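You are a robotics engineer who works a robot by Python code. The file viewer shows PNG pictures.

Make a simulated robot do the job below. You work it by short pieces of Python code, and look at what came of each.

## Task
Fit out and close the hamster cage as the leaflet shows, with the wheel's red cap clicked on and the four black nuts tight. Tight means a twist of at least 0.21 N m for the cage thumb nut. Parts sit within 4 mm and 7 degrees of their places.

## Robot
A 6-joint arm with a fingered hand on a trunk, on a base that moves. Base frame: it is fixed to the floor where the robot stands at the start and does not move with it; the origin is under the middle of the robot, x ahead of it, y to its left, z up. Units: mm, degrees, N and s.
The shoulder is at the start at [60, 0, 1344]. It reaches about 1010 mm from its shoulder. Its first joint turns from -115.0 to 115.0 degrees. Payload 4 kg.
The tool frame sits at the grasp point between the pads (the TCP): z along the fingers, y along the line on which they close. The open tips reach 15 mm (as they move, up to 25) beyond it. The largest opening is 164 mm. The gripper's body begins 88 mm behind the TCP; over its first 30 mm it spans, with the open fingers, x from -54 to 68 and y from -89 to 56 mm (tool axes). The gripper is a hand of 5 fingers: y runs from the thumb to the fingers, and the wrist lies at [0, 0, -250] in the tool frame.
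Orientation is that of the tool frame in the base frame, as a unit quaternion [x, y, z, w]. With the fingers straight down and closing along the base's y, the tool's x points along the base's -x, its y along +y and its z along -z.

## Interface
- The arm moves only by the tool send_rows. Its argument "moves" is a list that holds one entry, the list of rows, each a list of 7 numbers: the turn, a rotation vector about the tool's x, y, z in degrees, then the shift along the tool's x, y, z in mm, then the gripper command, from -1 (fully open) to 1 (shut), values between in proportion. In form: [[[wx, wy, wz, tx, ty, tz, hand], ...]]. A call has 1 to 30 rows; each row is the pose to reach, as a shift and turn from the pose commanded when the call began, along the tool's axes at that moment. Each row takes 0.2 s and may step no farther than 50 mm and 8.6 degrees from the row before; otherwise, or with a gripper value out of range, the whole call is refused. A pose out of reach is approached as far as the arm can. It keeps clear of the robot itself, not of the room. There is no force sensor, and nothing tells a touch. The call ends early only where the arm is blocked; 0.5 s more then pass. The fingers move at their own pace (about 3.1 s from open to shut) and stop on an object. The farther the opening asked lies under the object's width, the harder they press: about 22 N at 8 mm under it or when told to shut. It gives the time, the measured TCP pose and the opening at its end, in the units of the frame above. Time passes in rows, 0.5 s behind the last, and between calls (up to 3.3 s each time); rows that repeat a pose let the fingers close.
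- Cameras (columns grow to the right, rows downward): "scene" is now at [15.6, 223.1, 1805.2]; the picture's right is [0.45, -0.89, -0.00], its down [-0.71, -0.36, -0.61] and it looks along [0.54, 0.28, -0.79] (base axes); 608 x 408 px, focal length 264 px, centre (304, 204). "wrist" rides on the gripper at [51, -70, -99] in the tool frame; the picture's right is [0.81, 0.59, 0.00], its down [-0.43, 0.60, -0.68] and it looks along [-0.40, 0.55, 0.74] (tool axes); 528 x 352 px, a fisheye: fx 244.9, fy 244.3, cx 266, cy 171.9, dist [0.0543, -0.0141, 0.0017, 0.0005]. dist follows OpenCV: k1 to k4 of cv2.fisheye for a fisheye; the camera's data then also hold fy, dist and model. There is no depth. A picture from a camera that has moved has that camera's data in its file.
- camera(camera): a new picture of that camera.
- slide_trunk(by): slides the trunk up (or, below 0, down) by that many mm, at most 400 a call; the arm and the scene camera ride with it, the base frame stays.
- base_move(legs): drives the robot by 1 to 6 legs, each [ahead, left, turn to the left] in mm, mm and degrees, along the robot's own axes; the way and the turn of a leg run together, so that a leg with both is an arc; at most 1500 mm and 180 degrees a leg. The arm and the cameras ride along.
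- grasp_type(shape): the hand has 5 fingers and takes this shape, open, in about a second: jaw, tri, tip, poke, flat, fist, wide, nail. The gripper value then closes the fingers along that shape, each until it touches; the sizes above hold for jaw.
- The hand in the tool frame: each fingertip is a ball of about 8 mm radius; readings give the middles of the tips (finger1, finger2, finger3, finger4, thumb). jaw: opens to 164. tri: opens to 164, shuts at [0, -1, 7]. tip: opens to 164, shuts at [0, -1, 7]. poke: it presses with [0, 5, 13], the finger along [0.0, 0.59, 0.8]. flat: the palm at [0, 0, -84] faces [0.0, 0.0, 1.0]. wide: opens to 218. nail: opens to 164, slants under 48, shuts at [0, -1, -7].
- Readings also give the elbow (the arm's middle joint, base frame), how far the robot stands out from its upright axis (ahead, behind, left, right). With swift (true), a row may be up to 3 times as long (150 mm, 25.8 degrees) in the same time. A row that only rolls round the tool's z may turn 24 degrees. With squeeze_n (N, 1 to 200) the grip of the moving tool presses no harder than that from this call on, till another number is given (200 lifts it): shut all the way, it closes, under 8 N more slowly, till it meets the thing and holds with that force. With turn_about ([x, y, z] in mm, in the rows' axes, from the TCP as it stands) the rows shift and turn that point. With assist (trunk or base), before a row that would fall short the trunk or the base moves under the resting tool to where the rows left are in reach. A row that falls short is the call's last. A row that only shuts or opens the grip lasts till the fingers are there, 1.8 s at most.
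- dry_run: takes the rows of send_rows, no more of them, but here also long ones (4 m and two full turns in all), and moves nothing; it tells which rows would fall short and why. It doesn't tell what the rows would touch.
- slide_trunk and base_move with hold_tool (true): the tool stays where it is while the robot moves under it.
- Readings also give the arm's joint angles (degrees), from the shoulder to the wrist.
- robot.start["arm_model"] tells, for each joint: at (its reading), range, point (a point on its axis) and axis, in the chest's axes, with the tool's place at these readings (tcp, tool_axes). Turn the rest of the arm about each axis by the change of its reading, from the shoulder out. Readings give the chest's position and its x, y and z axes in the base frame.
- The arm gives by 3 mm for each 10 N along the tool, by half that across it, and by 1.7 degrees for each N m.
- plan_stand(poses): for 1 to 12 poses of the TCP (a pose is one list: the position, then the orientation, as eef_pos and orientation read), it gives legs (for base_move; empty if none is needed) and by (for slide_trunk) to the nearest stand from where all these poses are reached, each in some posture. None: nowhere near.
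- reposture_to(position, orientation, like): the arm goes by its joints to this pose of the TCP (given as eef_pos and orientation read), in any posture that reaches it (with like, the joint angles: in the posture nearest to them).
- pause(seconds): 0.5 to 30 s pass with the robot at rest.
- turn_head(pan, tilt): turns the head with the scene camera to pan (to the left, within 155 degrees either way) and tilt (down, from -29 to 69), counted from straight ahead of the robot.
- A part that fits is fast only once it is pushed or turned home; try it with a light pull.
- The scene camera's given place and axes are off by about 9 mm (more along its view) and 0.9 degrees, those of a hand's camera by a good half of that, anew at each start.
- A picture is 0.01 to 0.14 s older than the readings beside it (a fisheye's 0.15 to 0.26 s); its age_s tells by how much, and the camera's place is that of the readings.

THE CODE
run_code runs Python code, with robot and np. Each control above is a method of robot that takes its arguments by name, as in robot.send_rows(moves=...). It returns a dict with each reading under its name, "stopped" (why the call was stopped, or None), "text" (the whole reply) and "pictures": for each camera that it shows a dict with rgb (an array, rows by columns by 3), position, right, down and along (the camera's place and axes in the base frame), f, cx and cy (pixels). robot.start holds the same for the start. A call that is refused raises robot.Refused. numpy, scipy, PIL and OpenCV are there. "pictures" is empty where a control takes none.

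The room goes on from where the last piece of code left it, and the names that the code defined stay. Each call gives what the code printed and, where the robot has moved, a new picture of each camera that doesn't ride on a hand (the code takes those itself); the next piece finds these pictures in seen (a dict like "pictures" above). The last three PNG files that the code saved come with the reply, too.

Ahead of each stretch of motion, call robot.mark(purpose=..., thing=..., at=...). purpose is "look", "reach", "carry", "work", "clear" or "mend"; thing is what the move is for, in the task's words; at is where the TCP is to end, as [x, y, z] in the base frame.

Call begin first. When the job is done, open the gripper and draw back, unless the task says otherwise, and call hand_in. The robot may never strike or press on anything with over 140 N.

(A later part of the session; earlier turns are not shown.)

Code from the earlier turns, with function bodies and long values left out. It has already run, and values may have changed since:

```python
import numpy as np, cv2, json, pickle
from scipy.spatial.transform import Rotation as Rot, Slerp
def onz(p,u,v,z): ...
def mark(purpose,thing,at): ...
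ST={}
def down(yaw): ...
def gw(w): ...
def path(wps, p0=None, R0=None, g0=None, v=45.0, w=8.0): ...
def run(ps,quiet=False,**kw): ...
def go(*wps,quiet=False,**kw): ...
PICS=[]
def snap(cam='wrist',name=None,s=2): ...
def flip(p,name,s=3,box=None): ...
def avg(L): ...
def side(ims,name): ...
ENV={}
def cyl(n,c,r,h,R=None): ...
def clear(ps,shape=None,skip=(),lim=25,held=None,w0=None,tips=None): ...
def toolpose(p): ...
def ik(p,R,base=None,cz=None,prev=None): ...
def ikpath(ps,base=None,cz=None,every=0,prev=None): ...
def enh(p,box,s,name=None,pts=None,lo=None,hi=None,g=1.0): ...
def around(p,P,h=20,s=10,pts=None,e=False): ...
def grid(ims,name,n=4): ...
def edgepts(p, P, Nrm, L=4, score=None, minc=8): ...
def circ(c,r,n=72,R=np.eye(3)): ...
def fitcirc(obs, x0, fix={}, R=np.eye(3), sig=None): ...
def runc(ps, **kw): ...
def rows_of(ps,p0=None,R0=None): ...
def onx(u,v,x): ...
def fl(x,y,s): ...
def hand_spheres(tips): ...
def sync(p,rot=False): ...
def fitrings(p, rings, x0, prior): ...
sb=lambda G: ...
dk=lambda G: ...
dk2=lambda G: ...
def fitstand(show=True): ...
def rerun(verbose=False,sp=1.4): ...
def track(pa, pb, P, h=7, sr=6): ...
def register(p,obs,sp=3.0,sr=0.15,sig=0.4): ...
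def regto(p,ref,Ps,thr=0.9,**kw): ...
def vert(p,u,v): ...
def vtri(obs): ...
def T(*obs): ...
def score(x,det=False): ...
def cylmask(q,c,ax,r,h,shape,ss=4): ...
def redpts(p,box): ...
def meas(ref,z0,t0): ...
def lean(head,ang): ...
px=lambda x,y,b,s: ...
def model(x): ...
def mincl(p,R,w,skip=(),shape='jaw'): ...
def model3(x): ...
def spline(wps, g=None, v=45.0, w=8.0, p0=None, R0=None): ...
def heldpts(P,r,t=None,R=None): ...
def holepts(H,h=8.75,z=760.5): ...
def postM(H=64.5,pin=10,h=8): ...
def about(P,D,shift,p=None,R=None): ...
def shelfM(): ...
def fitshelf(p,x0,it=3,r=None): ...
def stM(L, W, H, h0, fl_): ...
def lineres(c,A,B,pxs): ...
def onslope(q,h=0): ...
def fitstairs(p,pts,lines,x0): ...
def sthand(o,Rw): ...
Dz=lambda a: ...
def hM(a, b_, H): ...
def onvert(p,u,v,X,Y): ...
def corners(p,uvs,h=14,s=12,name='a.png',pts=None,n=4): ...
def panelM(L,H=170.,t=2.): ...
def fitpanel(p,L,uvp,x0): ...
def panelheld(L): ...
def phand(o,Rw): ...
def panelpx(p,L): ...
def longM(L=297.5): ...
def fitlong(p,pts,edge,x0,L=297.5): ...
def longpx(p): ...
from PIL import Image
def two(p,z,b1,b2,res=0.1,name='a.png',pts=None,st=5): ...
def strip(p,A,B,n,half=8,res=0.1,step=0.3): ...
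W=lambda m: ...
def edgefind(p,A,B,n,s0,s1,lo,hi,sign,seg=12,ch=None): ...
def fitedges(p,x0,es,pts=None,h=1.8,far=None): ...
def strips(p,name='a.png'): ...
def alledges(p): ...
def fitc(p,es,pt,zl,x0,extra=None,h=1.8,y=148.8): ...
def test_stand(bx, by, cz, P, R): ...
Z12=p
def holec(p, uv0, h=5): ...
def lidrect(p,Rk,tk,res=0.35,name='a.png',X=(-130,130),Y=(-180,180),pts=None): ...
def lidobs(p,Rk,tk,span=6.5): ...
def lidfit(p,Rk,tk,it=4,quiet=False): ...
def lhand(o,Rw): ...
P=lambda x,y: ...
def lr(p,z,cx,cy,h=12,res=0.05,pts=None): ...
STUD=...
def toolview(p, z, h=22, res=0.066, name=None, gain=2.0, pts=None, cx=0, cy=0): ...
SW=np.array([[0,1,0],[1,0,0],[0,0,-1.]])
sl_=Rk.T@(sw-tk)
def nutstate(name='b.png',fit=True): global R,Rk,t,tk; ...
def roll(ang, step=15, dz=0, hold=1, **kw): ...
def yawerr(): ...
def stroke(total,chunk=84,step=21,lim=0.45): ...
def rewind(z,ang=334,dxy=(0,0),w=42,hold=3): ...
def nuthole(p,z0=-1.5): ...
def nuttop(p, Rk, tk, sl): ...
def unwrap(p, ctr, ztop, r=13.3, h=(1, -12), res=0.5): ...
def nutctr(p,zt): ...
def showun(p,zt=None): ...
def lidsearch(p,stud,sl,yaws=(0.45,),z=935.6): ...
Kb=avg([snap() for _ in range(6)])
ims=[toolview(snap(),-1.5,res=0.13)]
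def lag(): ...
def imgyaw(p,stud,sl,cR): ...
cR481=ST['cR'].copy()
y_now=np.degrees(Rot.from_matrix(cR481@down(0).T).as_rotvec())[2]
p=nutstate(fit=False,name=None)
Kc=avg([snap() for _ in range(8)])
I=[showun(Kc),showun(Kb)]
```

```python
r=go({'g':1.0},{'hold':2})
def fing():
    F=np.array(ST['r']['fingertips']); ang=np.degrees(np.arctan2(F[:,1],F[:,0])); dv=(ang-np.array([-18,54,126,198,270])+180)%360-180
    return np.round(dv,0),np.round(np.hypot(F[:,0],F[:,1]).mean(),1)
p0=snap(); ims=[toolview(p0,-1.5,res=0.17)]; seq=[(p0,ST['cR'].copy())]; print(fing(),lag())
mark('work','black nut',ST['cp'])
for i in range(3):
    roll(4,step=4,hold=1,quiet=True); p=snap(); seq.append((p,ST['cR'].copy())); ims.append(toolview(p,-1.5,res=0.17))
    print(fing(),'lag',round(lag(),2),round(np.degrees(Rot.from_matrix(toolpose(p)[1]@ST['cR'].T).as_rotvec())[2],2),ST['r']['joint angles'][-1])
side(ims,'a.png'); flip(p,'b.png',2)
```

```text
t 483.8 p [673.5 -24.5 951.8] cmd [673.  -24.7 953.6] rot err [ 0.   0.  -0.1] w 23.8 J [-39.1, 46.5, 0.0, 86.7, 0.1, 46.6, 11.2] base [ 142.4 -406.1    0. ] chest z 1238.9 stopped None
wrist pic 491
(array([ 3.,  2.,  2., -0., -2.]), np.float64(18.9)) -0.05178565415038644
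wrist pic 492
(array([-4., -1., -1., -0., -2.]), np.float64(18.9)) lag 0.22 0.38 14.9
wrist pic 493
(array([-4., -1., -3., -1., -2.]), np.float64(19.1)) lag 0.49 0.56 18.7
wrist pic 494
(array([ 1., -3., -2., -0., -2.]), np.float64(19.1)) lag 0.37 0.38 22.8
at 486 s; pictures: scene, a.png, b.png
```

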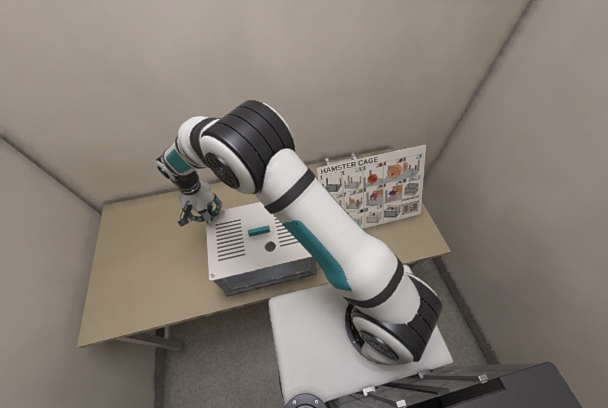

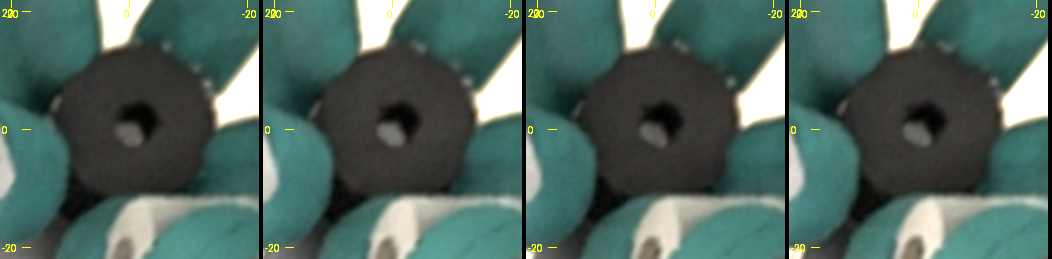

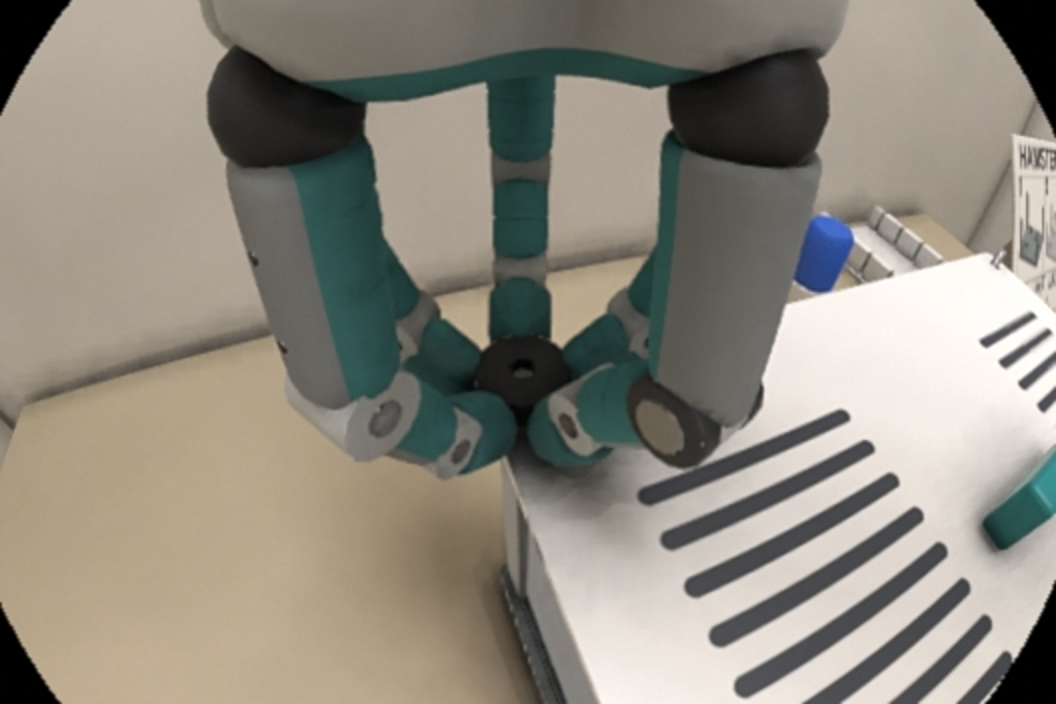

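```python
r=go({'g':gw(42)},{'hold':1})
Kd=avg([snap() for _ in range(8)]); seq.append((Kd,ST['cR'].copy())); print(lag())
I=[showun(Kd),showun(Kc)]
Image.fromarray(np.vstack([np.array(i)[:,:750] for i in I])).save('a.png')
for q,cR in [(Kc,seq[0][1])]+seq: print(imgyaw(q,(673.5,-26),sl_,cR))
```

```text
t 488.7 p [672.9 -24.  952.5] cmd [673.  -24.7 953.6] rot err [-0.2  0.1  0.1] w 41.8 J [-39.2, 46.6, 0.0, 86.5, 0.0, 47.0, 23.2] base [ 142.4 -406.1    0. ] chest z 1238.5 stopped None
wrist pic 495
wrist pic 496
wrist pic 497
wrist pic 498
wrist pic 499
wrist pic 500
wrist pic 501
wrist pic 502
0.12163949172863064
start yaw 1.75 31
30 rms 0.17 t [ 571.85 -184.2   937.58] rot [0.27 0.5  0.65]
-0.71
start yaw 1.75 32
34 rms 0.16 t [ 572.04 -185.69  937.44] rot [0.14 0.54 0.66]
-0.7
start yaw 1.5 36
39 rms 0.17 t [ 572.18 -185.72  937.17] rot [0.03 0.45 0.66]
-0.29
start yaw 2.75 35
47 rms 0.16 t [ 572.43 -184.31  936.43] rot [0.16 0.32 0.51]
0.05
start yaw -0.25 58
55 rms 0.17 t [ 567.25 -182.57  937.04] rot [ 0.12  0.16 -0.86]
1.24
start yaw 1.0 59
57 rms 0.15 t [ 571.15 -185.2   936.44] rot [0.12 0.17 0.48]
-0.49
at 489 s; pictures: scene, a.png
```

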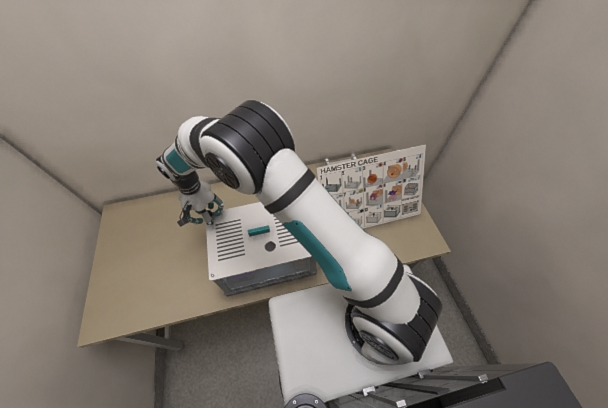

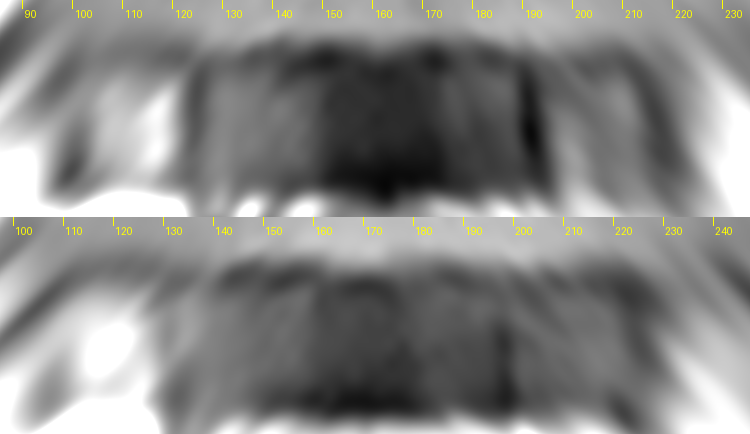

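```python
r=go({'g':1.0},{'hold':2})
p0=snap(); ims=[toolview(p0,-1.5,res=0.17)]; print(fing(),lag(),imgyaw(p0,(673.5,-26),sl_,ST['cR']))
mark('work','black nut',ST['cp'])
for i in range(2):
    roll(10,step=5,hold=3,quiet=True); p=snap(); ims.append(toolview(p,-1.5,res=0.17))
    print(fing(),'lag',round(lag(),2),round(np.degrees(Rot.from_matrix(toolpose(p)[1]@ST['cR'].T).as_rotvec())[2],2),ST['r']['joint angles'][-1],imgyaw(p,(673.5,-26),sl_,ST['cR']))
side(ims,'a.png')
```

```text
t 490.4 p [673.1 -23.5 952.3] cmd [673.  -24.7 953.6] rot err [-0.2  0.1  0.1] w 21.2 J [-39.2, 46.7, 0.0, 86.4, 0.0, 47.0, 23.2] base [ 142.4 -406.1    0. ] chest z 1238.4 stopped None
wrist pic 503
start yaw 1.25 48
63 rms 0.15 t [ 571.82 -185.8   936.37] rot [0.08 0.27 0.46]
(array([-1.,  1., -0.,  3., -0.]), np.float64(17.3)) 0.12163949172863064 -0.5
wrist pic 504
start yaw 1.0 78
84 rms 0.15 t [ 571.24 -186.89  936.78] rot [0.07 0.07 0.5 ]
(array([-4., -7., -7., -2., -1.]), np.float64(16.4)) lag 0.22 0.18 32.9 -0.32
wrist pic 505
start yaw 1.0 114
105 rms 0.24 t [ 571.11 -186.44  935.8 ] rot [0.08 0.06 0.55]
(array([-4., -6., -5., -1., -1.]), np.float64(16.9)) lag 0.45 0.45 42.6 -0.11
at 493 s; pictures: scene, a.png
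```

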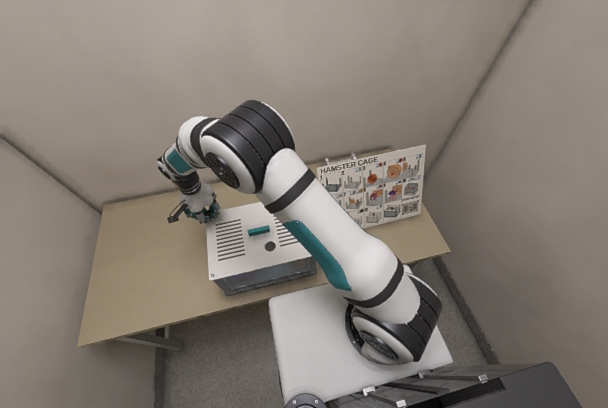

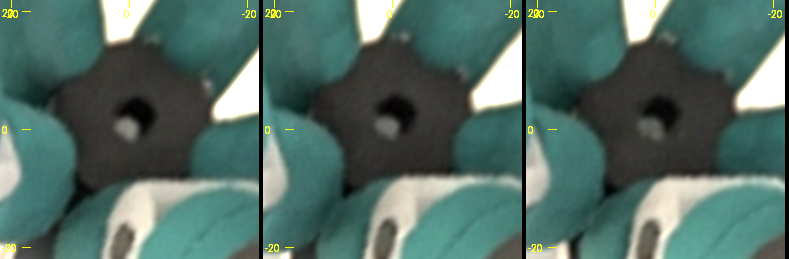

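```python
r=go({'g':gw(42)},{'hold':1})
Ke=avg([snap() for _ in range(8)]); print(lag(),imgyaw(Ke,(673.5,-26),sl_,ST['cR']))
I=[showun(Ke),showun(Kd)]
Image.fromarray(np.vstack([np.array(i)[:,:750] for i in I])).save('a.png')
a,b=lidsearch(Ke,(673.5,-26),sl_,np.arange(-1,3,0.25)); t_,R_=toolpose(Ke); print(nuttop(Ke,a,b,sl_),(a.T@(t_-b))[2])
toolview(Ke,-2,name='b.png',gain=2.5);
```

```text
t 494.8 p [673.8 -24.6 952.2] cmd [673.  -24.7 953.6] rot err [ 0.3 -0.1 -0. ] w 43.9 J [-39.1, 46.5, 0.0, 86.8, 0.2, 46.4, 43.0] base [ 142.4 -406.1    0. ] chest z 1238.5 stopped None
wrist pic 506
wrist pic 507
wrist pic 508
wrist pic 509
wrist pic 510
wrist pic 511
wrist pic 512
wrist pic 513
start yaw 1.25 82
99 rms 0.28 t [ 572.55 -186.57  936.69] rot [ 0.13 -0.    0.5 ]
-0.018168857747924226 -0.52
start yaw 1.25 82
99 rms 0.28 t [ 572.55 -186.57  936.69] rot [ 0.13 -0.    0.5 ]
(15.07, array([0.8, 0.9])) 16.813249948002962
at 495 s; pictures: scene, a.png, b.png
```

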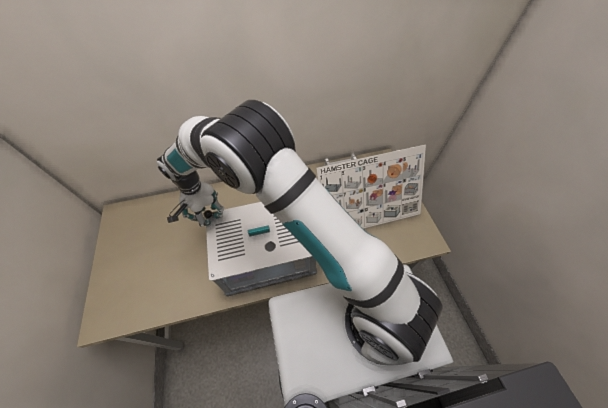

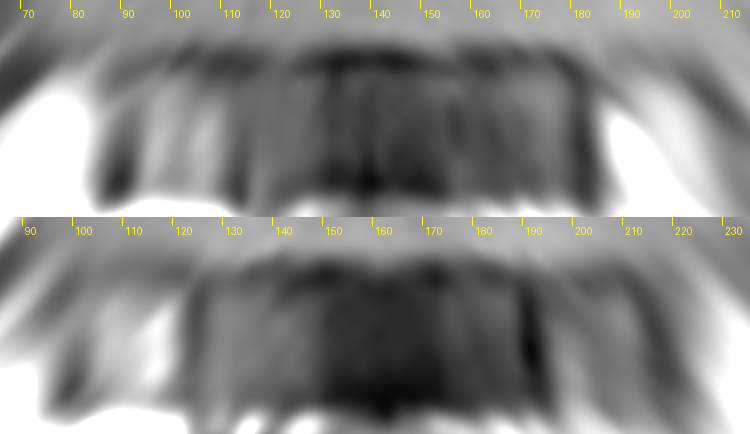

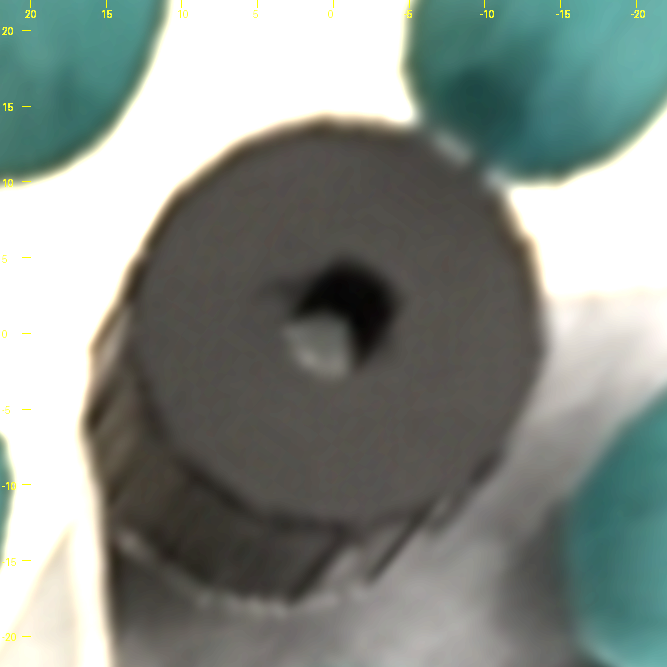

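```python
c=ST['cp'].copy()
r=go({'p':c+np.array([0,0,-1.0]),'g':1.0},{'hold':2})
p0=snap(); ims=[toolview(p0,-1.5,res=0.17)]; print(fing(),lag(),imgyaw(p0,(673.5,-26),sl_,ST['cR']))
mark('work','black nut',ST['cp'])
for a_ in (18,18):
    roll(a_,step=6,hold=3,quiet=True); p=snap(); ims.append(toolview(p,-1.5,res=0.17))
    print(fing(),'lag',round(lag(),2),round(np.degrees(Rot.from_matrix(toolpose(p)[1]@ST['cR'].T).as_rotvec())[2],2),ST['r']['joint angles'][-1],imgyaw(p,(673.5,-26),sl_,ST['cR']))
side(ims,'a.png')
```

```text
t 496.1 p [674.9 -26.  952.5] cmd [673.  -24.7 952.6] rot err [ 0.3 -0.1 -0. ] w 23.7 J [-39.0, 46.5, 0.0, 86.7, 0.2, 46.5, 42.9] base [ 142.4 -406.1    0. ] chest z 1238.5 stopped None
wrist pic 514
start yaw 0.75 83
104 rms 0.13 t [ 570.26 -187.96  936.89] rot [-0.11  0.08  0.54]
(array([ 0.,  0., -1.,  0.,  1.]), np.float64(20.9)) -0.018168857747924226 -0.52
wrist pic 515
start yaw 1.5 43
87 rms 0.09 t [ 572.53 -185.56  934.3 ] rot [-0.01 -0.14  0.58]
(array([-6., -9., -8., -4., -1.]), np.float64(18.7)) lag 0.49 0.56 60.3 -0.02
wrist pic 516
start yaw 0.75 51
49 rms 0.06 t [ 570.93 -186.12  936.  ] rot [-0.02 -0.06  0.56]
(array([-13., -11., -12.,   4.,  -1.]), np.float64(16.5)) lag 0.5 0.49 78.5 -0.07
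at 499 s; pictures: scene, a.png
```

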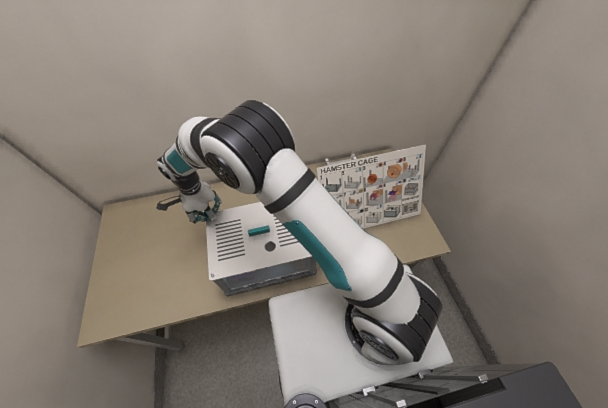

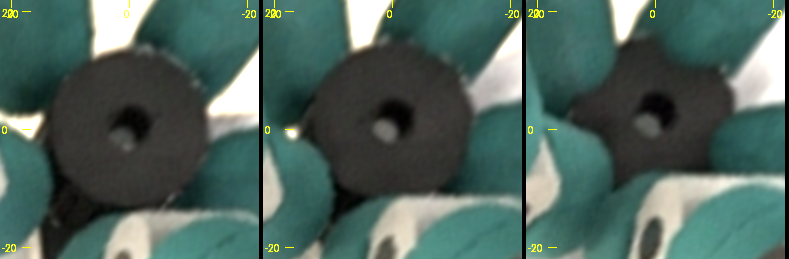

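```python
mark('clear','black nut',ST['cp']+np.array([0,0,40]))
r=go({'g':gw(46)},{'hold':1})
Kf=avg([snap() for _ in range(8)]); print(lag(),imgyaw(Kf,(673.5,-26),sl_,ST['cR']))
I=[showun(Kf),showun(Ke)]
Image.fromarray(np.vstack([np.array(i)[:,:750] for i in I])).save('a.png')
toolview(Kf,-2,name='b.png',gain=2.5);
```

```text
t 501.1 p [672.3 -24.  953.6] cmd [673.  -24.7 952.6] rot err [0.1 0.  0.2] w 45.9 J [-39.1, 46.5, 0.0, 86.9, 0.3, 46.4, 78.8] base [ 142.4 -406.1    0. ] chest z 1238.5 stopped None
wrist pic 517
wrist pic 518
wrist pic 519
wrist pic 520
wrist pic 521
wrist pic 522
wrist pic 523
wrist pic 524
start yaw 0.75 40
40 rms 0.1 t [ 570.88 -185.62  935.79] rot [ 0.06 -0.11  0.48]
0.17623749955019774 -0.3
at 501 s; pictures: scene, a.png, b.png
```

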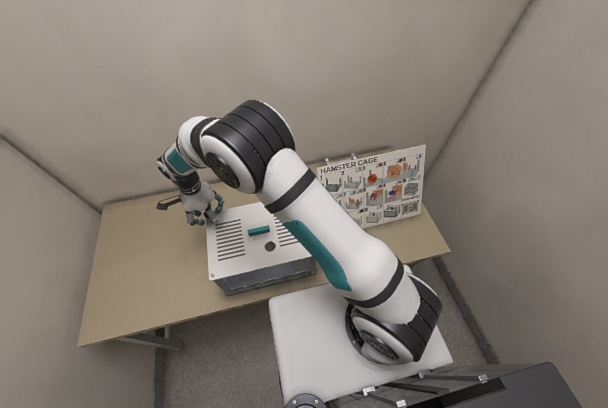

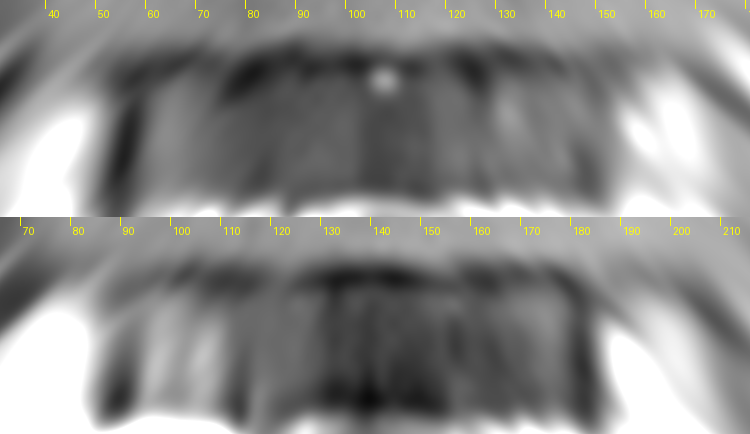

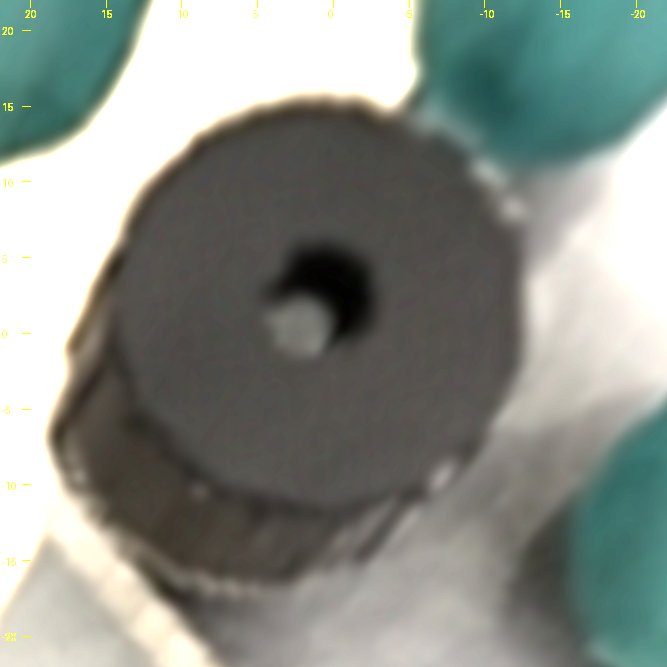

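```python
c=ST['cp'].copy()
r=go({'p':c+np.array([0.8,-0.5,0]),'g':1.0},{'hold':4})
p0=snap(); ims=[toolview(p0,-1.5,res=0.17)]; print(fing(),lag(),imgyaw(p0,(673.5,-26),sl_,ST['cR']))
mark('work','black nut',ST['cp'])
for a_ in (10,10,10):
    roll(a_,step=5,hold=2,quiet=True); p=snap(); ims.append(toolview(p,-1.5,res=0.17))
    print(fing(),'lag',round(lag(),2),round(np.degrees(Rot.from_matrix(toolpose(p)[1]@ST['cR'].T).as_rotvec())[2],2),ST['r']['joint angles'][-1],imgyaw(p,(673.5,-26),sl_,ST['cR']))
side(ims,'c.png')
mark('clear','black nut',ST['cp']+np.array([0,0,40]))
r=go({'g':gw(46)},{'hold':1})
Kg=avg([snap() for _ in range(8)]); print(lag(),imgyaw(Kg,(673.5,-26),sl_,ST['cR']))
I=[showun(Kg),showun(Kf)]
Image.fromarray(np.vstack([np.array(i)[:,:750] for i in I])).save('a.png')
```

```text
t 503.7 p [675.  -24.2 951.3] cmd [673.8 -25.2 952.6] rot err [ 0.2 -0.1  0.2] w 22.9 J [-39.0, 46.6, 0.0, 86.7, 0.3, 46.3, 78.8] base [ 142.4 -406.1    0. ] chest z 1237.3 stopped None
wrist pic 525
start yaw 0.5 50
48 rms 0.09 t [ 570.22 -187.69  935.8 ] rot [-0.11  0.04  0.53]
(array([-0.,  1.,  2., -2.,  1.]), np.float64(16.3)) 0.17623726440813392 -0.41
wrist pic 526
start yaw 0.5 55
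52 rms 0.1 t [ 569.67 -187.28  936.22] rot [-0.03  0.01  0.39]
(array([-11., -12., -14.,  -7.,   1.]), np.float64(15.9)) lag 0.2 0.28 88.6 -0.12
wrist pic 527
start yaw 0.75 52
53 rms 0.09 t [ 571.49 -186.8   937.1 ] rot [-0.01  0.05  0.51]
(array([ -9., -16., -14., -13.,   1.]), np.float64(15.8)) lag 0.69 0.66 98.2 0.15
wrist pic 528
start yaw 0.5 47
45 rms 0.23 t [ 570.26 -184.85  936.48] rot [ 0.07 -0.07  0.43]
(array([-3.,  2., -5., 40.,  0.]), np.float64(16.4)) lag 0.58 0.8 108.4 0.37
t 509.0 p [674.7 -25.5 953.7] cmd [673.8 -25.2 952.6] rot err [ 0.2 -0.1  0. ] w 47.0 J [-39.0, 46.5, 0.0, 86.7, 0.3, 46.4, 108.9] base [ 142.4 -406.1    0. ] chest z 1237.7 stopped None
wrist pic 529
wrist pic 530
wrist pic 531
wrist pic 532
wrist pic 533
wrist pic 534
wrist pic 535
wrist pic 536
start yaw 0.25 37
40 rms 0.29 t [ 568.74 -186.33  936.03] rot [0.04 0.12 0.44]
0.004878889803340004 -0.43
at 509 s; pictures: scene, c.png, a.png
```

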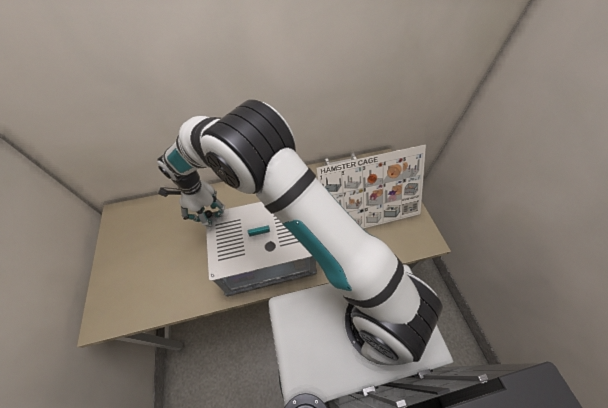

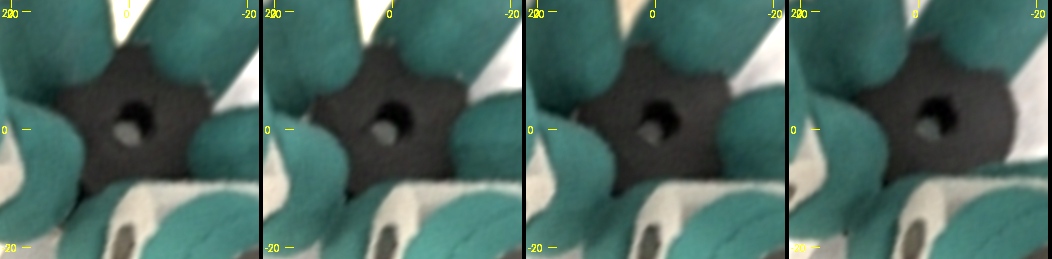

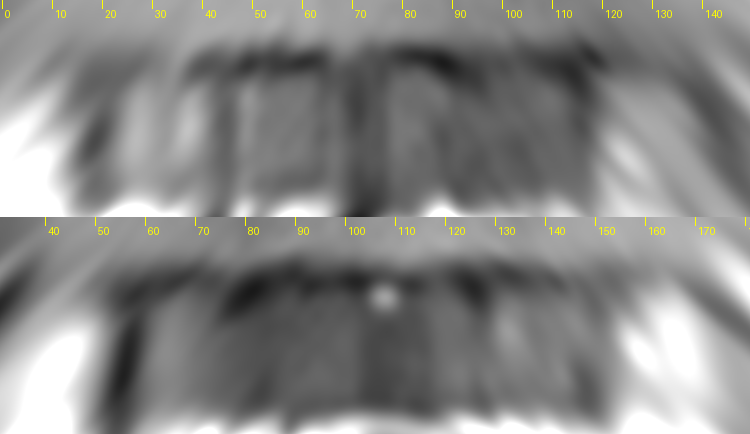

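```python
cyl('nBL',[674,-26,943],14,7.5)
def curyaw(): 
    R=ST['cR']; return np.degrees(np.arctan2(R[1,1],R[0,1]))
def yawspline(pts,y0,y1,fr,g=None,v=45,w=8.4,Rend=None):
    # waypoints with the yaw spread by fractions fr (steps kept under 170 deg)
    wps=[]
    for i,(P,f) in enumerate(zip(pts,fr)):
        R=down(y0+(y1-y0)*f)
        if Rend is not None and i in Rend: R=Rend[i]@R
        wps.append((P,R) if g is None or i!=0 else (P,R,g))
    return spline(wps,v=v,w=w)
def armclear(ps,every=1):
    # forearm against the leaflet's top edge
    out=[]
    for q in ps[::every]:
        b=np.array([ST_base[0]+59,ST_base[1],ST_cz]); wv=q[0]-q[1][:,2]*250
        J,_=ik(q[0],q[1]); 
        if J is None: out.append(-1); continue
        h=np.array([wv[0]-b[0],wv[1]-b[1],0]); h/=np.linalg.norm(h)
        el=b+405*(h*np.sin(np.radians(J[1]))+np.array([0,0,1])*np.cos(np.radians(J[1])))
        S=np.linspace(el,wv,30); E=np.linspace([732,-420,1003],[747,-845,1006],40)
        out.append(np.linalg.norm(S[:,None]-E[None],axis=-1).min())
    return np.round(min(out))
ST_base=(142.4,-406.1); ST_cz=1238
y0=curyaw(); print(y0)
for yaw in (150,157,164): print(yaw,mincl(np.array([836,-430,757.]),down(yaw),48,skip=('nutD','table')))
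c=ST['cp']
ps=yawspline([c+np.array([2,-2,35]),[705,-100,1030],[770,-250,1060],[825,-385,1045],[840,-428,960],[838,-430,820]],y0,163,[0.06,0.27,0.55,0.82,0.97,1],g=gw(48))
ps+=path([{'p':[837,-430,805],'v':10},{'hold':2}],p0=ps[-1][0],R0=ps[-1][1],g0=gw(48))
print(clear(ps,w0=46,skip=('sBL',))); ikpath(ps); print(armclear(ps))
```

```text
-70.0
150 (-3.3, 'bottle', 'f3p')
157 (1.1, 'bottle', 'f3p')
164 (7.1, 'bottle', 'f3p')
rows 36 clear: [('bottle', (5.5, 'f3p', 30)), ('nBL', (16.0, 'f4t', 0)), ('lid', (23.7, 'f3t', 0))]
{'lid': (23.7, 'f3t', 0), 'nBL': (16.0, 'f4t', 0), 'bottle': (5.5, 'f3p', 30)}
margin [ 73.2  52.5  55.9 164.   23.4   6.9] max step [ 2.   5.1  2.5  0.   3.4 10.2] last [   2.1   68.    71.1    0.    40.9 -165.1]
115.0
at 509 s; pictures: none, as the robot has not moved
```

```python
for yaw in range(28,170,6): print(yaw,mincl(np.array([836,-430,757.]),down(yaw),44,skip=('nutD','table')),mincl(np.array([836,-430,830.]),down(yaw),44,skip=('nutD','table')))
print(ENV['prop1'],ENV['prop2'])
for q,uv in [(Z12,fl(620,331,2)),(Z12,fl(498,319,2))]: print(onz(q,*uv,752))
```

```text
28 (12.8, 'bottle', 'palm') (13.1, 'leaflet', 'cam')
34 (12.5, 'bottle', 'palm') (12.2, 'leaflet', 'cam')
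40 (11.5, 'bottle', 'palm') (12.1, 'leaflet', 'cam')
46 (8.3, 'bottle', 'f2p') (8.4, 'bottle', 'f2p')
52 (3.2, 'bottle', 'f2p') (3.3, 'bottle', 'f2p')
58 (-1.0, 'bottle', 'f2p') (-0.9, 'bottle', 'f2p')
64 (-3.7, 'bottle', 'f2p') (-3.6, 'bottle', 'f2p')
70 (-4.5, 'bottle', 'f2p') (-4.4, 'bottle', 'f2p')
76 (-3.3, 'bottle', 'f2p') (-3.2, 'bottle', 'f2p')
82 (-0.3, 'bottle', 'f2p') (-0.2, 'bottle', 'f2p')
88 (4.1, 'bottle', 'f2p') (4.2, 'bottle', 'f2p')
94 (9.4, 'bottle', 'f2p') (9.5, 'bottle', 'f2p')
100 (11.5, 'bottle', 'palm') (15.3, 'bottle', 'f2p')
106 (11.3, 'bottle', 'palm') (20.3, 'bottle', 'f3p')
112 (11.7, 'bottle', 'palm') (14.1, 'bottle', 'f3p')
118 (8.3, 'bottle', 'f3p') (8.4, 'bottle', 'f3p')
124 (3.2, 'bottle', 'f3p') (3.3, 'bottle', 'f3p')
130 (-1.0, 'bottle', 'f3p') (-0.9, 'bottle', 'f3p')
136 (-3.7, 'bottle', 'f3p') (-3.6, 'bottle', 'f3p')
142 (-4.5, 'bottle', 'f3p') (-4.4, 'bottle', 'f3p')
148 (-3.3, 'bottle', 'f3p') (-3.2, 'bottle', 'f3p')
154 (-0.3, 'bottle', 'f3p') (-0.2, 'bottle', 'f3p')
160 (4.1, 'bottle', 'f3p') (4.2, 'bottle', 'f3p')
166 (9.4, 'bottle', 'f3p') (9.5, 'bottle', 'f3p')
('b', array([ 690., -520.,  800.]), array([60.,  2., 60.]), array([[1., 0., 0.],
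       [0., 1., 0.],
       [0., 0., 1.]])) ('b', array([ 690., -740.,  800.]), array([60.,  2., 60.]), array([[1., 0., 0.],
       [0., 1., 0.],
       [0., 0., 1.]]))
[ 833.9 -428.1  752. ]
[ 921.1 -336.   752. ]
at 509 s; pictures: none, as the robot has not moved
```

```python
cyl('bottle',[812.5,-345.5,805],21,66)
c=ST['cp']
ps=yawspline([c+np.array([2,-2,35]),[705,-100,1030],[775,-250,1060],[832,-385,1045],[842,-432,960],[839,-432,820]],y0,106,[0.06,0.27,0.55,0.8,0.97,1],g=gw(46))
ps+=path([{'p':[837,-431,803],'v':10},{'hold':2}],p0=ps[-1][0],R0=ps[-1][1],g0=gw(46))
print(clear(ps,w0=46,skip=('sBL',))); ikpath(ps); print(armclear(ps))
mark('reach','black nut',[835,-429,757])
r=runc(ps)
p=snap(); Q1=p; flip(p,'a.png',2)
def nutlook(p,guess,zt=755.3,name='b.png'):
    t,R=toolpose(p); g=SW.T@R.T@(np.array([guess[0],guess[1],zt])-t)
    im=toolview(p,g[2],h=22,res=0.1,gain=1.0,cx=g[0],cy=g[1]); a=np.array(im).astype(float).mean(-1)
    from scipy.ndimage import gaussian_filter
    s=gaussian_filter(a,10); yy,xx=np.mgrid[:a.shape[0],:a.shape[1]]
    sc=gaussian_filter(a,40)-s; sc[np.hypot(yy-220,xx-220)>90]=-99; k=np.unravel_index(sc.argmax(),sc.shape)
    m=np.hypot(yy-k[0],xx-k[1])<50; md=np.median(a[(np.hypot(yy-k[0],xx-k[1])<70)&~m]); w=np.clip(md*0.65-a,0,None)*m
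    h=np.array([g[0]+22-(w*yy).sum()/w.sum()*0.1,g[1]+22-(w*xx).sum()/w.sum()*0.1,g[2]])
    toolview(p,g[2],h=22,res=0.066,gain=2.0,cx=g[0],cy=g[1],pts=[h],name=name)
    P=t+R@SW@h; print('nut',P,'toolview',h,'TCP',t); return P
nD=nutlook(Q1,(835,-429))
```

```text
rows 29 clear: [('nBL', (20.1, 'f4t', 0)), ('bottle', (20.6, 'f2p', 23))]
{'nBL': (20.1, 'f4t', 0), 'bottle': (20.6, 'f2p', 23)}
margin [ 73.3  53.   56.2 164.   22.5  63.7] max step [ 2.8  5.1  2.3  0.   3.4 11. ] last [   2.2   68.2   70.9    0.    40.9 -108.2]
113.0
t 514.9 p [ 837.7 -430.5  803.1] cmd [ 837. -431.  803.] rot err [ 0.  0. -0.] w 47.0 J [2.0, 67.4, 0.0, 72.3, 0.2, 40.2, -108.1] base [ 142.4 -406.1    0. ] chest z 1238.8 stopped None
wrist pic 537
nut [ 833.9 -428.2  755.3] toolview [  3.1   2.9 -48.2] TCP [ 837.6 -430.5  803.5]
at 515 s; pictures: scene, a.png, b.png
```

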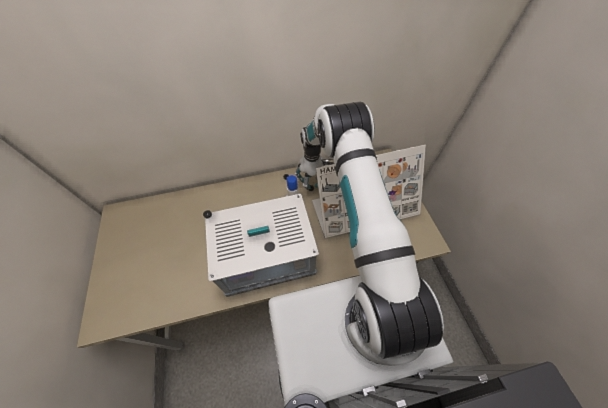

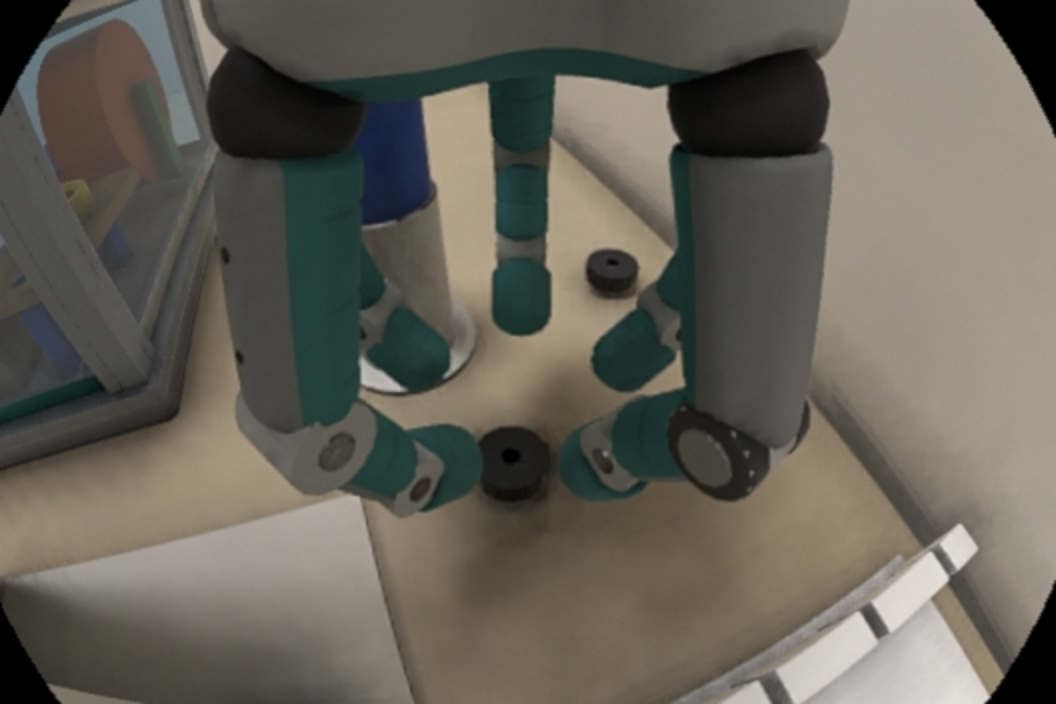

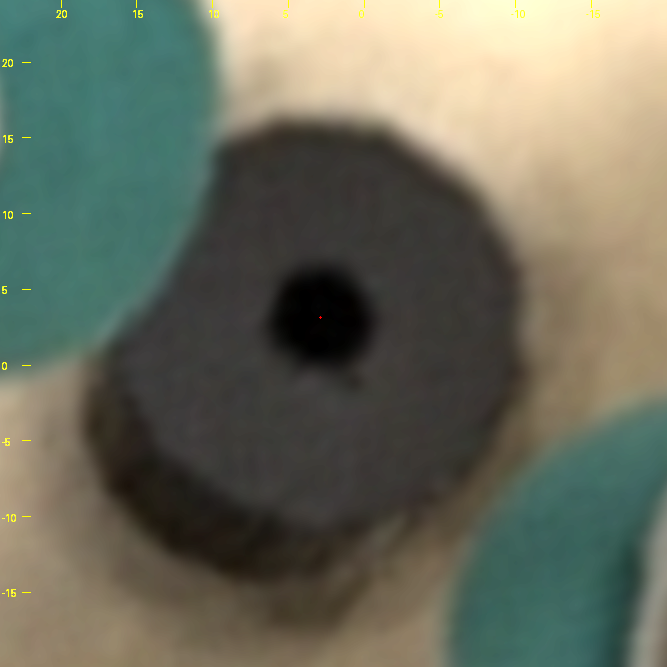

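```python
print('C',onz(Q1,*fl(612,262,2),755.3))
t,R=toolpose(Q1)
tg=np.array([nD[0],nD[1],757.2])+(ST['cp']-(t+ST['p'])/2)*np.array([1,1,0.5]); print(tg)
mark('reach','black nut',tg)
r=go({'p':tg+np.array([0.7,-0.7,16]),'v':18},{'p':tg,'v':8},{'g':1.0},{'hold':2},squeeze_n=12)
p=snap(); Q2=p; print(fing(),nuthole(p),toolpose(p)[0]); toolview(p,-1.5,name='b.png',pts=[(0,0)]);
```

```text
C [ 920.7 -336.   755.3]
[ 833.3 -428.7  757.1]
t 518.3 p [ 833.9 -428.2  756.8] cmd [ 833.3 -428.7  757.1] rot err [ 0.  0. -0.] w 22.4 J [2.0, 73.3, 0.0, 68.7, 0.3, 37.9, -108.0] base [ 142.4 -406.1    0. ] chest z 1238.8 stopped None
wrist pic 538
(array([-4., -3., -3.,  2.,  0.]), np.float64(19.2)) [1.6 0.7] [ 834.4 -430.   756.7]
at 518 s; pictures: scene, b.png
```

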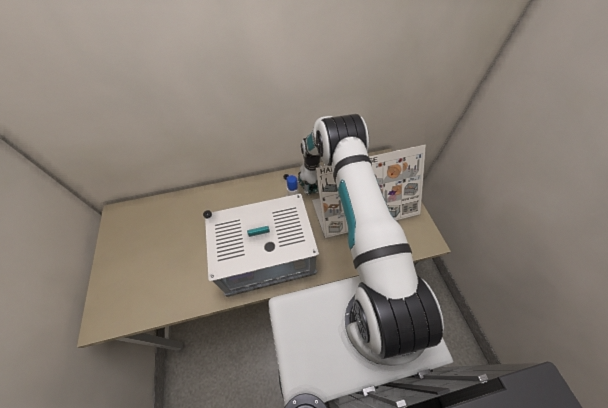

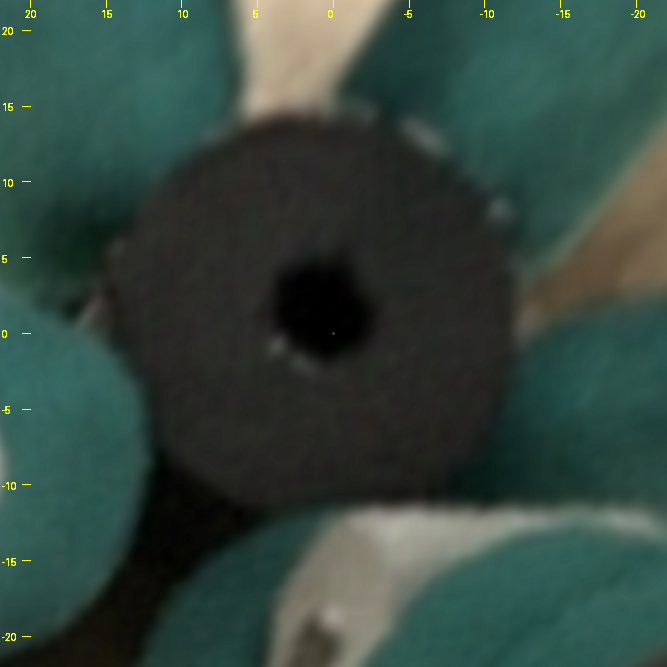

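```python
ENV.pop('nutD',None)
sx,sy=STUD['BR']-np.array([1.5,-1])
print([mincl(np.array([sx,sy,952.]),down(y),44,skip=('lid','sBR','pBR','pBR2','panB','panR')) for y in range(0,360,24)])
c=ST['cp']
mark('carry','black nut',[sx,sy,956])
ps=yawspline([c+np.array([3,-3,40]),[840,-428,900],[815,-385,990],[740,-340,1020],[sx+2,sy,1007]],106,172,[0,0.03,0.4,0.8,1],v=42)
ps+=path([{'p':[sx,sy,1000],'v':7},{'hold':2}],p0=ps[-1][0],R0=ps[-1][1])
print(clear(ps,w0=22,tips=np.array(ST['r']['fingertips']),skip=('table',))); ikpath(ps); print(armclear(ps))
```

```text
[(29.1, 'leaflet', 'f3p'), (30.4, 'leaflet', 'f4m'), (18.3, 'leaflet', 'f4p'), (29.1, 'leaflet', 'f4p'), (30.4, 'leaflet', 'f5m'), (18.3, 'leaflet', 'f5p'), (29.1, 'leaflet', 'f5p'), (30.4, 'leaflet', 'f1m'), (18.3, 'leaflet', 'f1p'), (29.1, 'leaflet', 'f1p'), (30.4, 'leaflet', 'f2m'), (18.3, 'leaflet', 'f2p'), (29.1, 'leaflet', 'f2p'), (30.4, 'leaflet', 'f3m'), (18.3, 'leaflet', 'f3p')]
rows 17 clear: [('bottle', (21.8, 'f3p', 0))]
{'bottle': (21.8, 'f3p', 0)}
margin [104.1  44.   33.  164.   30.    7.9] max step [1.8 4.7 7.4 0.  4.1 7.2] last [  -7.9   26.6  114.     0.    39.4 -164.1]
108.0
at 518 s; pictures: none, as the robot has not moved
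```

```python
r=runc(ps)
p=snap(); Q3=p; flip(p,'a.png',2)
slBR=np.array([104.9,-156.4,11.8])
Rk,tk=lidsearch(p,STUD['BR']-np.array([2,-1]),slBR,np.arange(-1,2,0.25)); t,R=toolpose(p); print(nuthole(p),SW.T@R.T@(W(slBR)-t),(Rk.T@(t-tk))[2])
Qa=avg([p]+[snap() for _ in range(4)])
zl=-(Rk.T@(t-tk))[2]
toolview(Qa,zl,h=16,res=0.04,name='b.png',gain=1.3,pts=[(0,0)]);
```

```text
t 521.9 p [ 676.7 -339.5 1000.9] cmd [ 676.5 -339.8 1000. ] rot err [-0.1 -0.  -0.2] w 23.7 J [-8.2, 26.0, 0.0, 114.7, 0.0, 39.2, -163.6] base [ 142.4 -406.1    0. ] chest z 1238.4 stopped None
wrist pic 539
start yaw 1.0 22
44 rms 0.05 t [ 569.79 -184.9   937.36] rot [-0.11 -0.08  0.46]
[1.7 1. ] [  0.6  -0.9 -50.6] 62.41469861666704
wrist pic 540
wrist pic 541
wrist pic 542
wrist pic 543
at 522 s; pictures: scene, a.png, b.png
```

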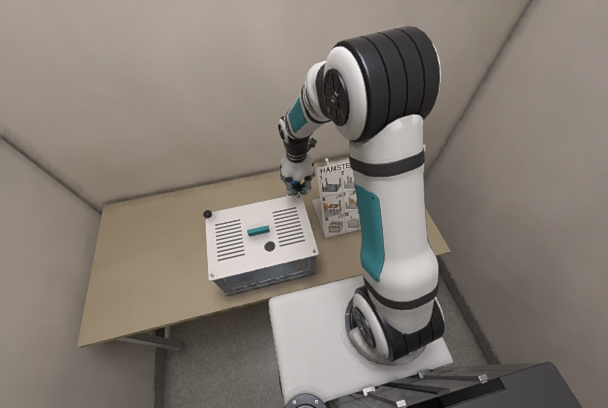

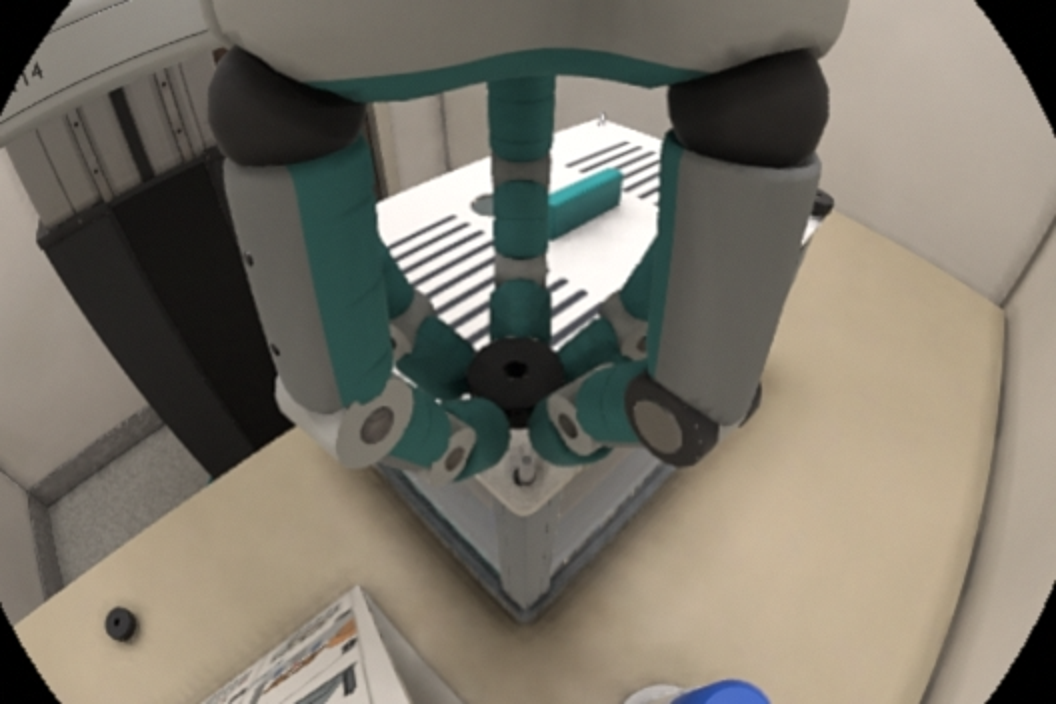

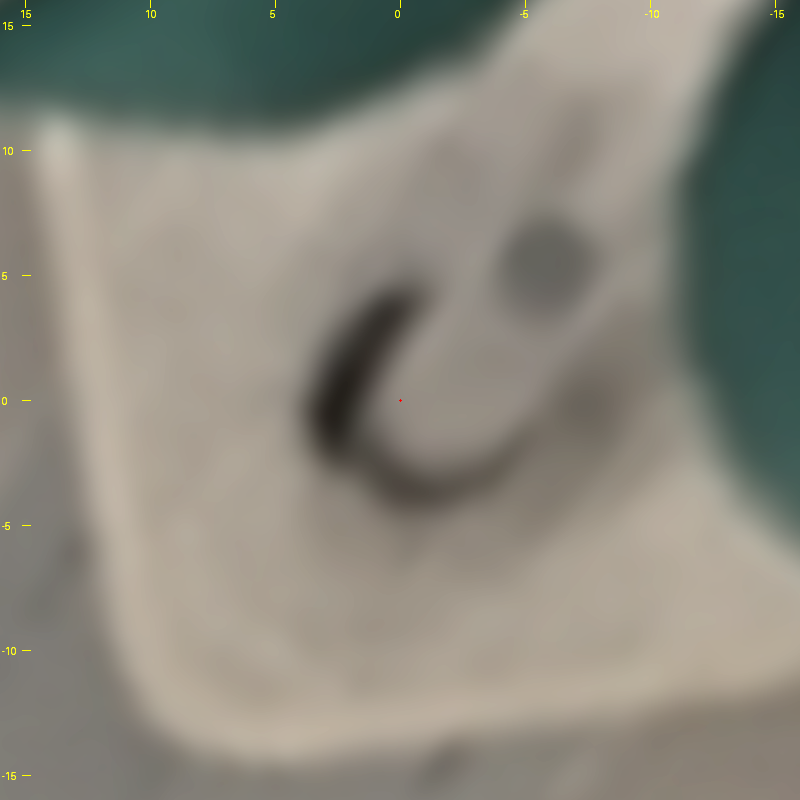

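```python
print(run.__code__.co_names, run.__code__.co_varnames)
sw=t+R@SW@np.array([-0.1,-1.65,-50.6]); slBR=Rk.T@(sw-tk); print(slBR)
nut_tv=np.array([1.7,0.8,-16.2])
c=ST['cp'].copy(); d=sw-(t+R@SW@nut_tv); print(d)
r=go({'p':c+np.array([d[0],d[1],-22]),'v':12},{'p':c+np.array([d[0],d[1],d[2]+3]),'v':6},{'hold':2})
p=snap(); Q4=p
Rk,tk=lidfit(p,Rk,tk); t,R=toolpose(p); print('stud in toolview',SW.T@R.T@(W(slBR)-t),nuthole(p))
toolview(p,-(Rk.T@(t-tk))[2],h=20,res=0.05,name='b.png',gain=1.3,pts=[(0,0)]);
```

```text
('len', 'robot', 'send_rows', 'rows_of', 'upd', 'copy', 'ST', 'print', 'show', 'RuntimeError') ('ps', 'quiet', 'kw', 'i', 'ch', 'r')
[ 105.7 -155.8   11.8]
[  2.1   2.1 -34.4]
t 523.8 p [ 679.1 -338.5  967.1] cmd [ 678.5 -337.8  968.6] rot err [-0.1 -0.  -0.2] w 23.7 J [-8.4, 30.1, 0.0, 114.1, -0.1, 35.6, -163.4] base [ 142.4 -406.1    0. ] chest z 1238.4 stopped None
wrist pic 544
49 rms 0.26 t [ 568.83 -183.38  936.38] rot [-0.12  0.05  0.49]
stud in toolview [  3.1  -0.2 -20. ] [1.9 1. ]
at 524 s; pictures: scene, b.png
```

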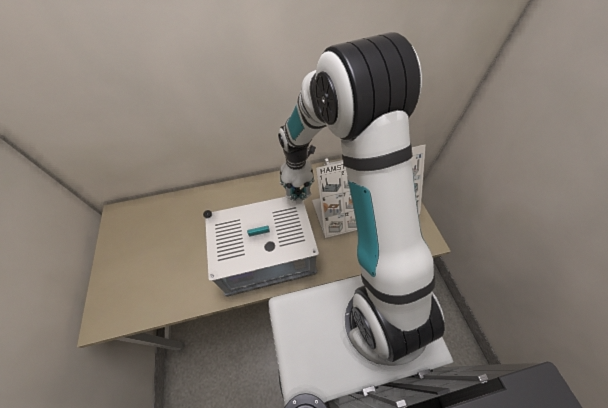

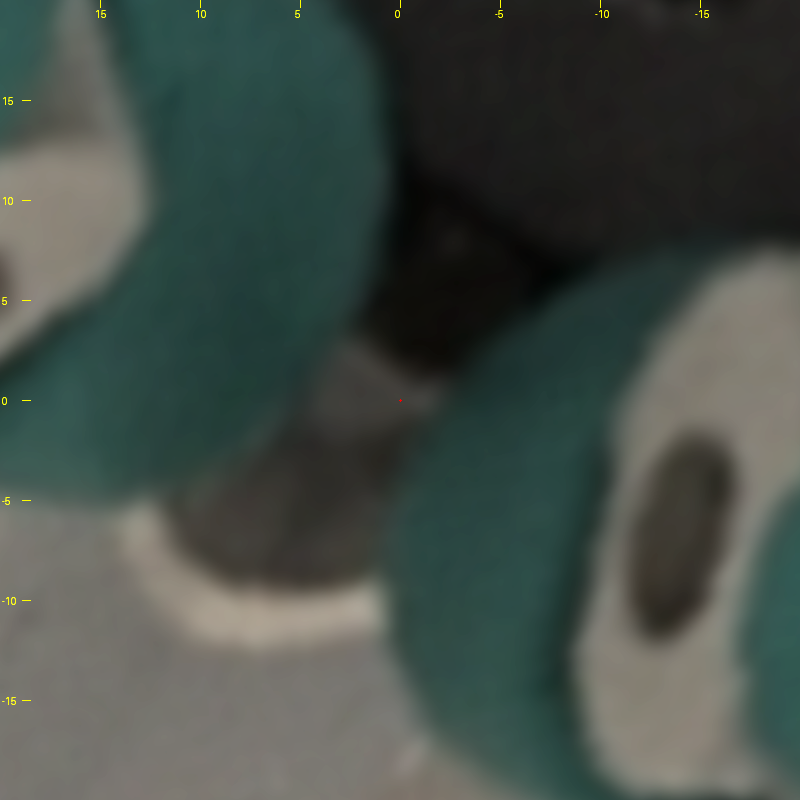

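```python
c=ST['cp'].copy(); d=R@SW@np.array([0.9,-0.9,0]); d[2]=0
r=go({'p':c+d+np.array([0,0,-2])},{'p':c+d+np.array([0,0,-13.6]),'v':3},{'hold':1})
p=snap(); Q5=p
def nstate(p,sl,stud,show='b.png',yaws=np.arange(-1,2,0.25)):
    global Rk,tk,t,R
    import io,contextlib
    f=io.StringIO()
    with contextlib.redirect_stdout(f): Rk,tk=lidsearch(p,stud,sl,yaws)
    t,R=toolpose(p); print(f.getvalue().split('\n')[1]); print('stud tv',SW.T@R.T@(W(sl)-t),'hole',nuthole(p),'TCP over lid',round(float((Rk.T@(t-tk))[2]),1),'nut top',nuttop(p,Rk,tk,sl),'pic-cmd',t-ST['cp'],fing())
    if show: toolview(p,-1.5,name=show,pts=[(0,0)])
nstate(Q5,slBR,(675.8,-338.5))
```

```text
t 525.7 p [ 679.2 -337.6  956. ] cmd [ 677.8 -336.7  955. ] rot err [-0.1 -0.1 -0.2] w 23.7 J [-8.5, 31.6, 0.0, 114.0, -0.2, 34.3, -163.2] base [ 142.4 -406.1    0. ] chest z 1238.4 stopped None
wrist pic 545
50 rms 0.28 t [ 568.93 -184.22  937.66] rot [-0.04 -0.03  0.58]
stud tv [ 2.2  0.8 -8.1] hole [2.  0.9] TCP over lid 20.0 nut top (18.26, array([0., 0.])) pic-cmd [ 0.7 -1.7  2.8] (array([ 1., -3., -1.,  2.,  0.]), np.float64(19.3))
at 526 s; pictures: scene, b.png
```

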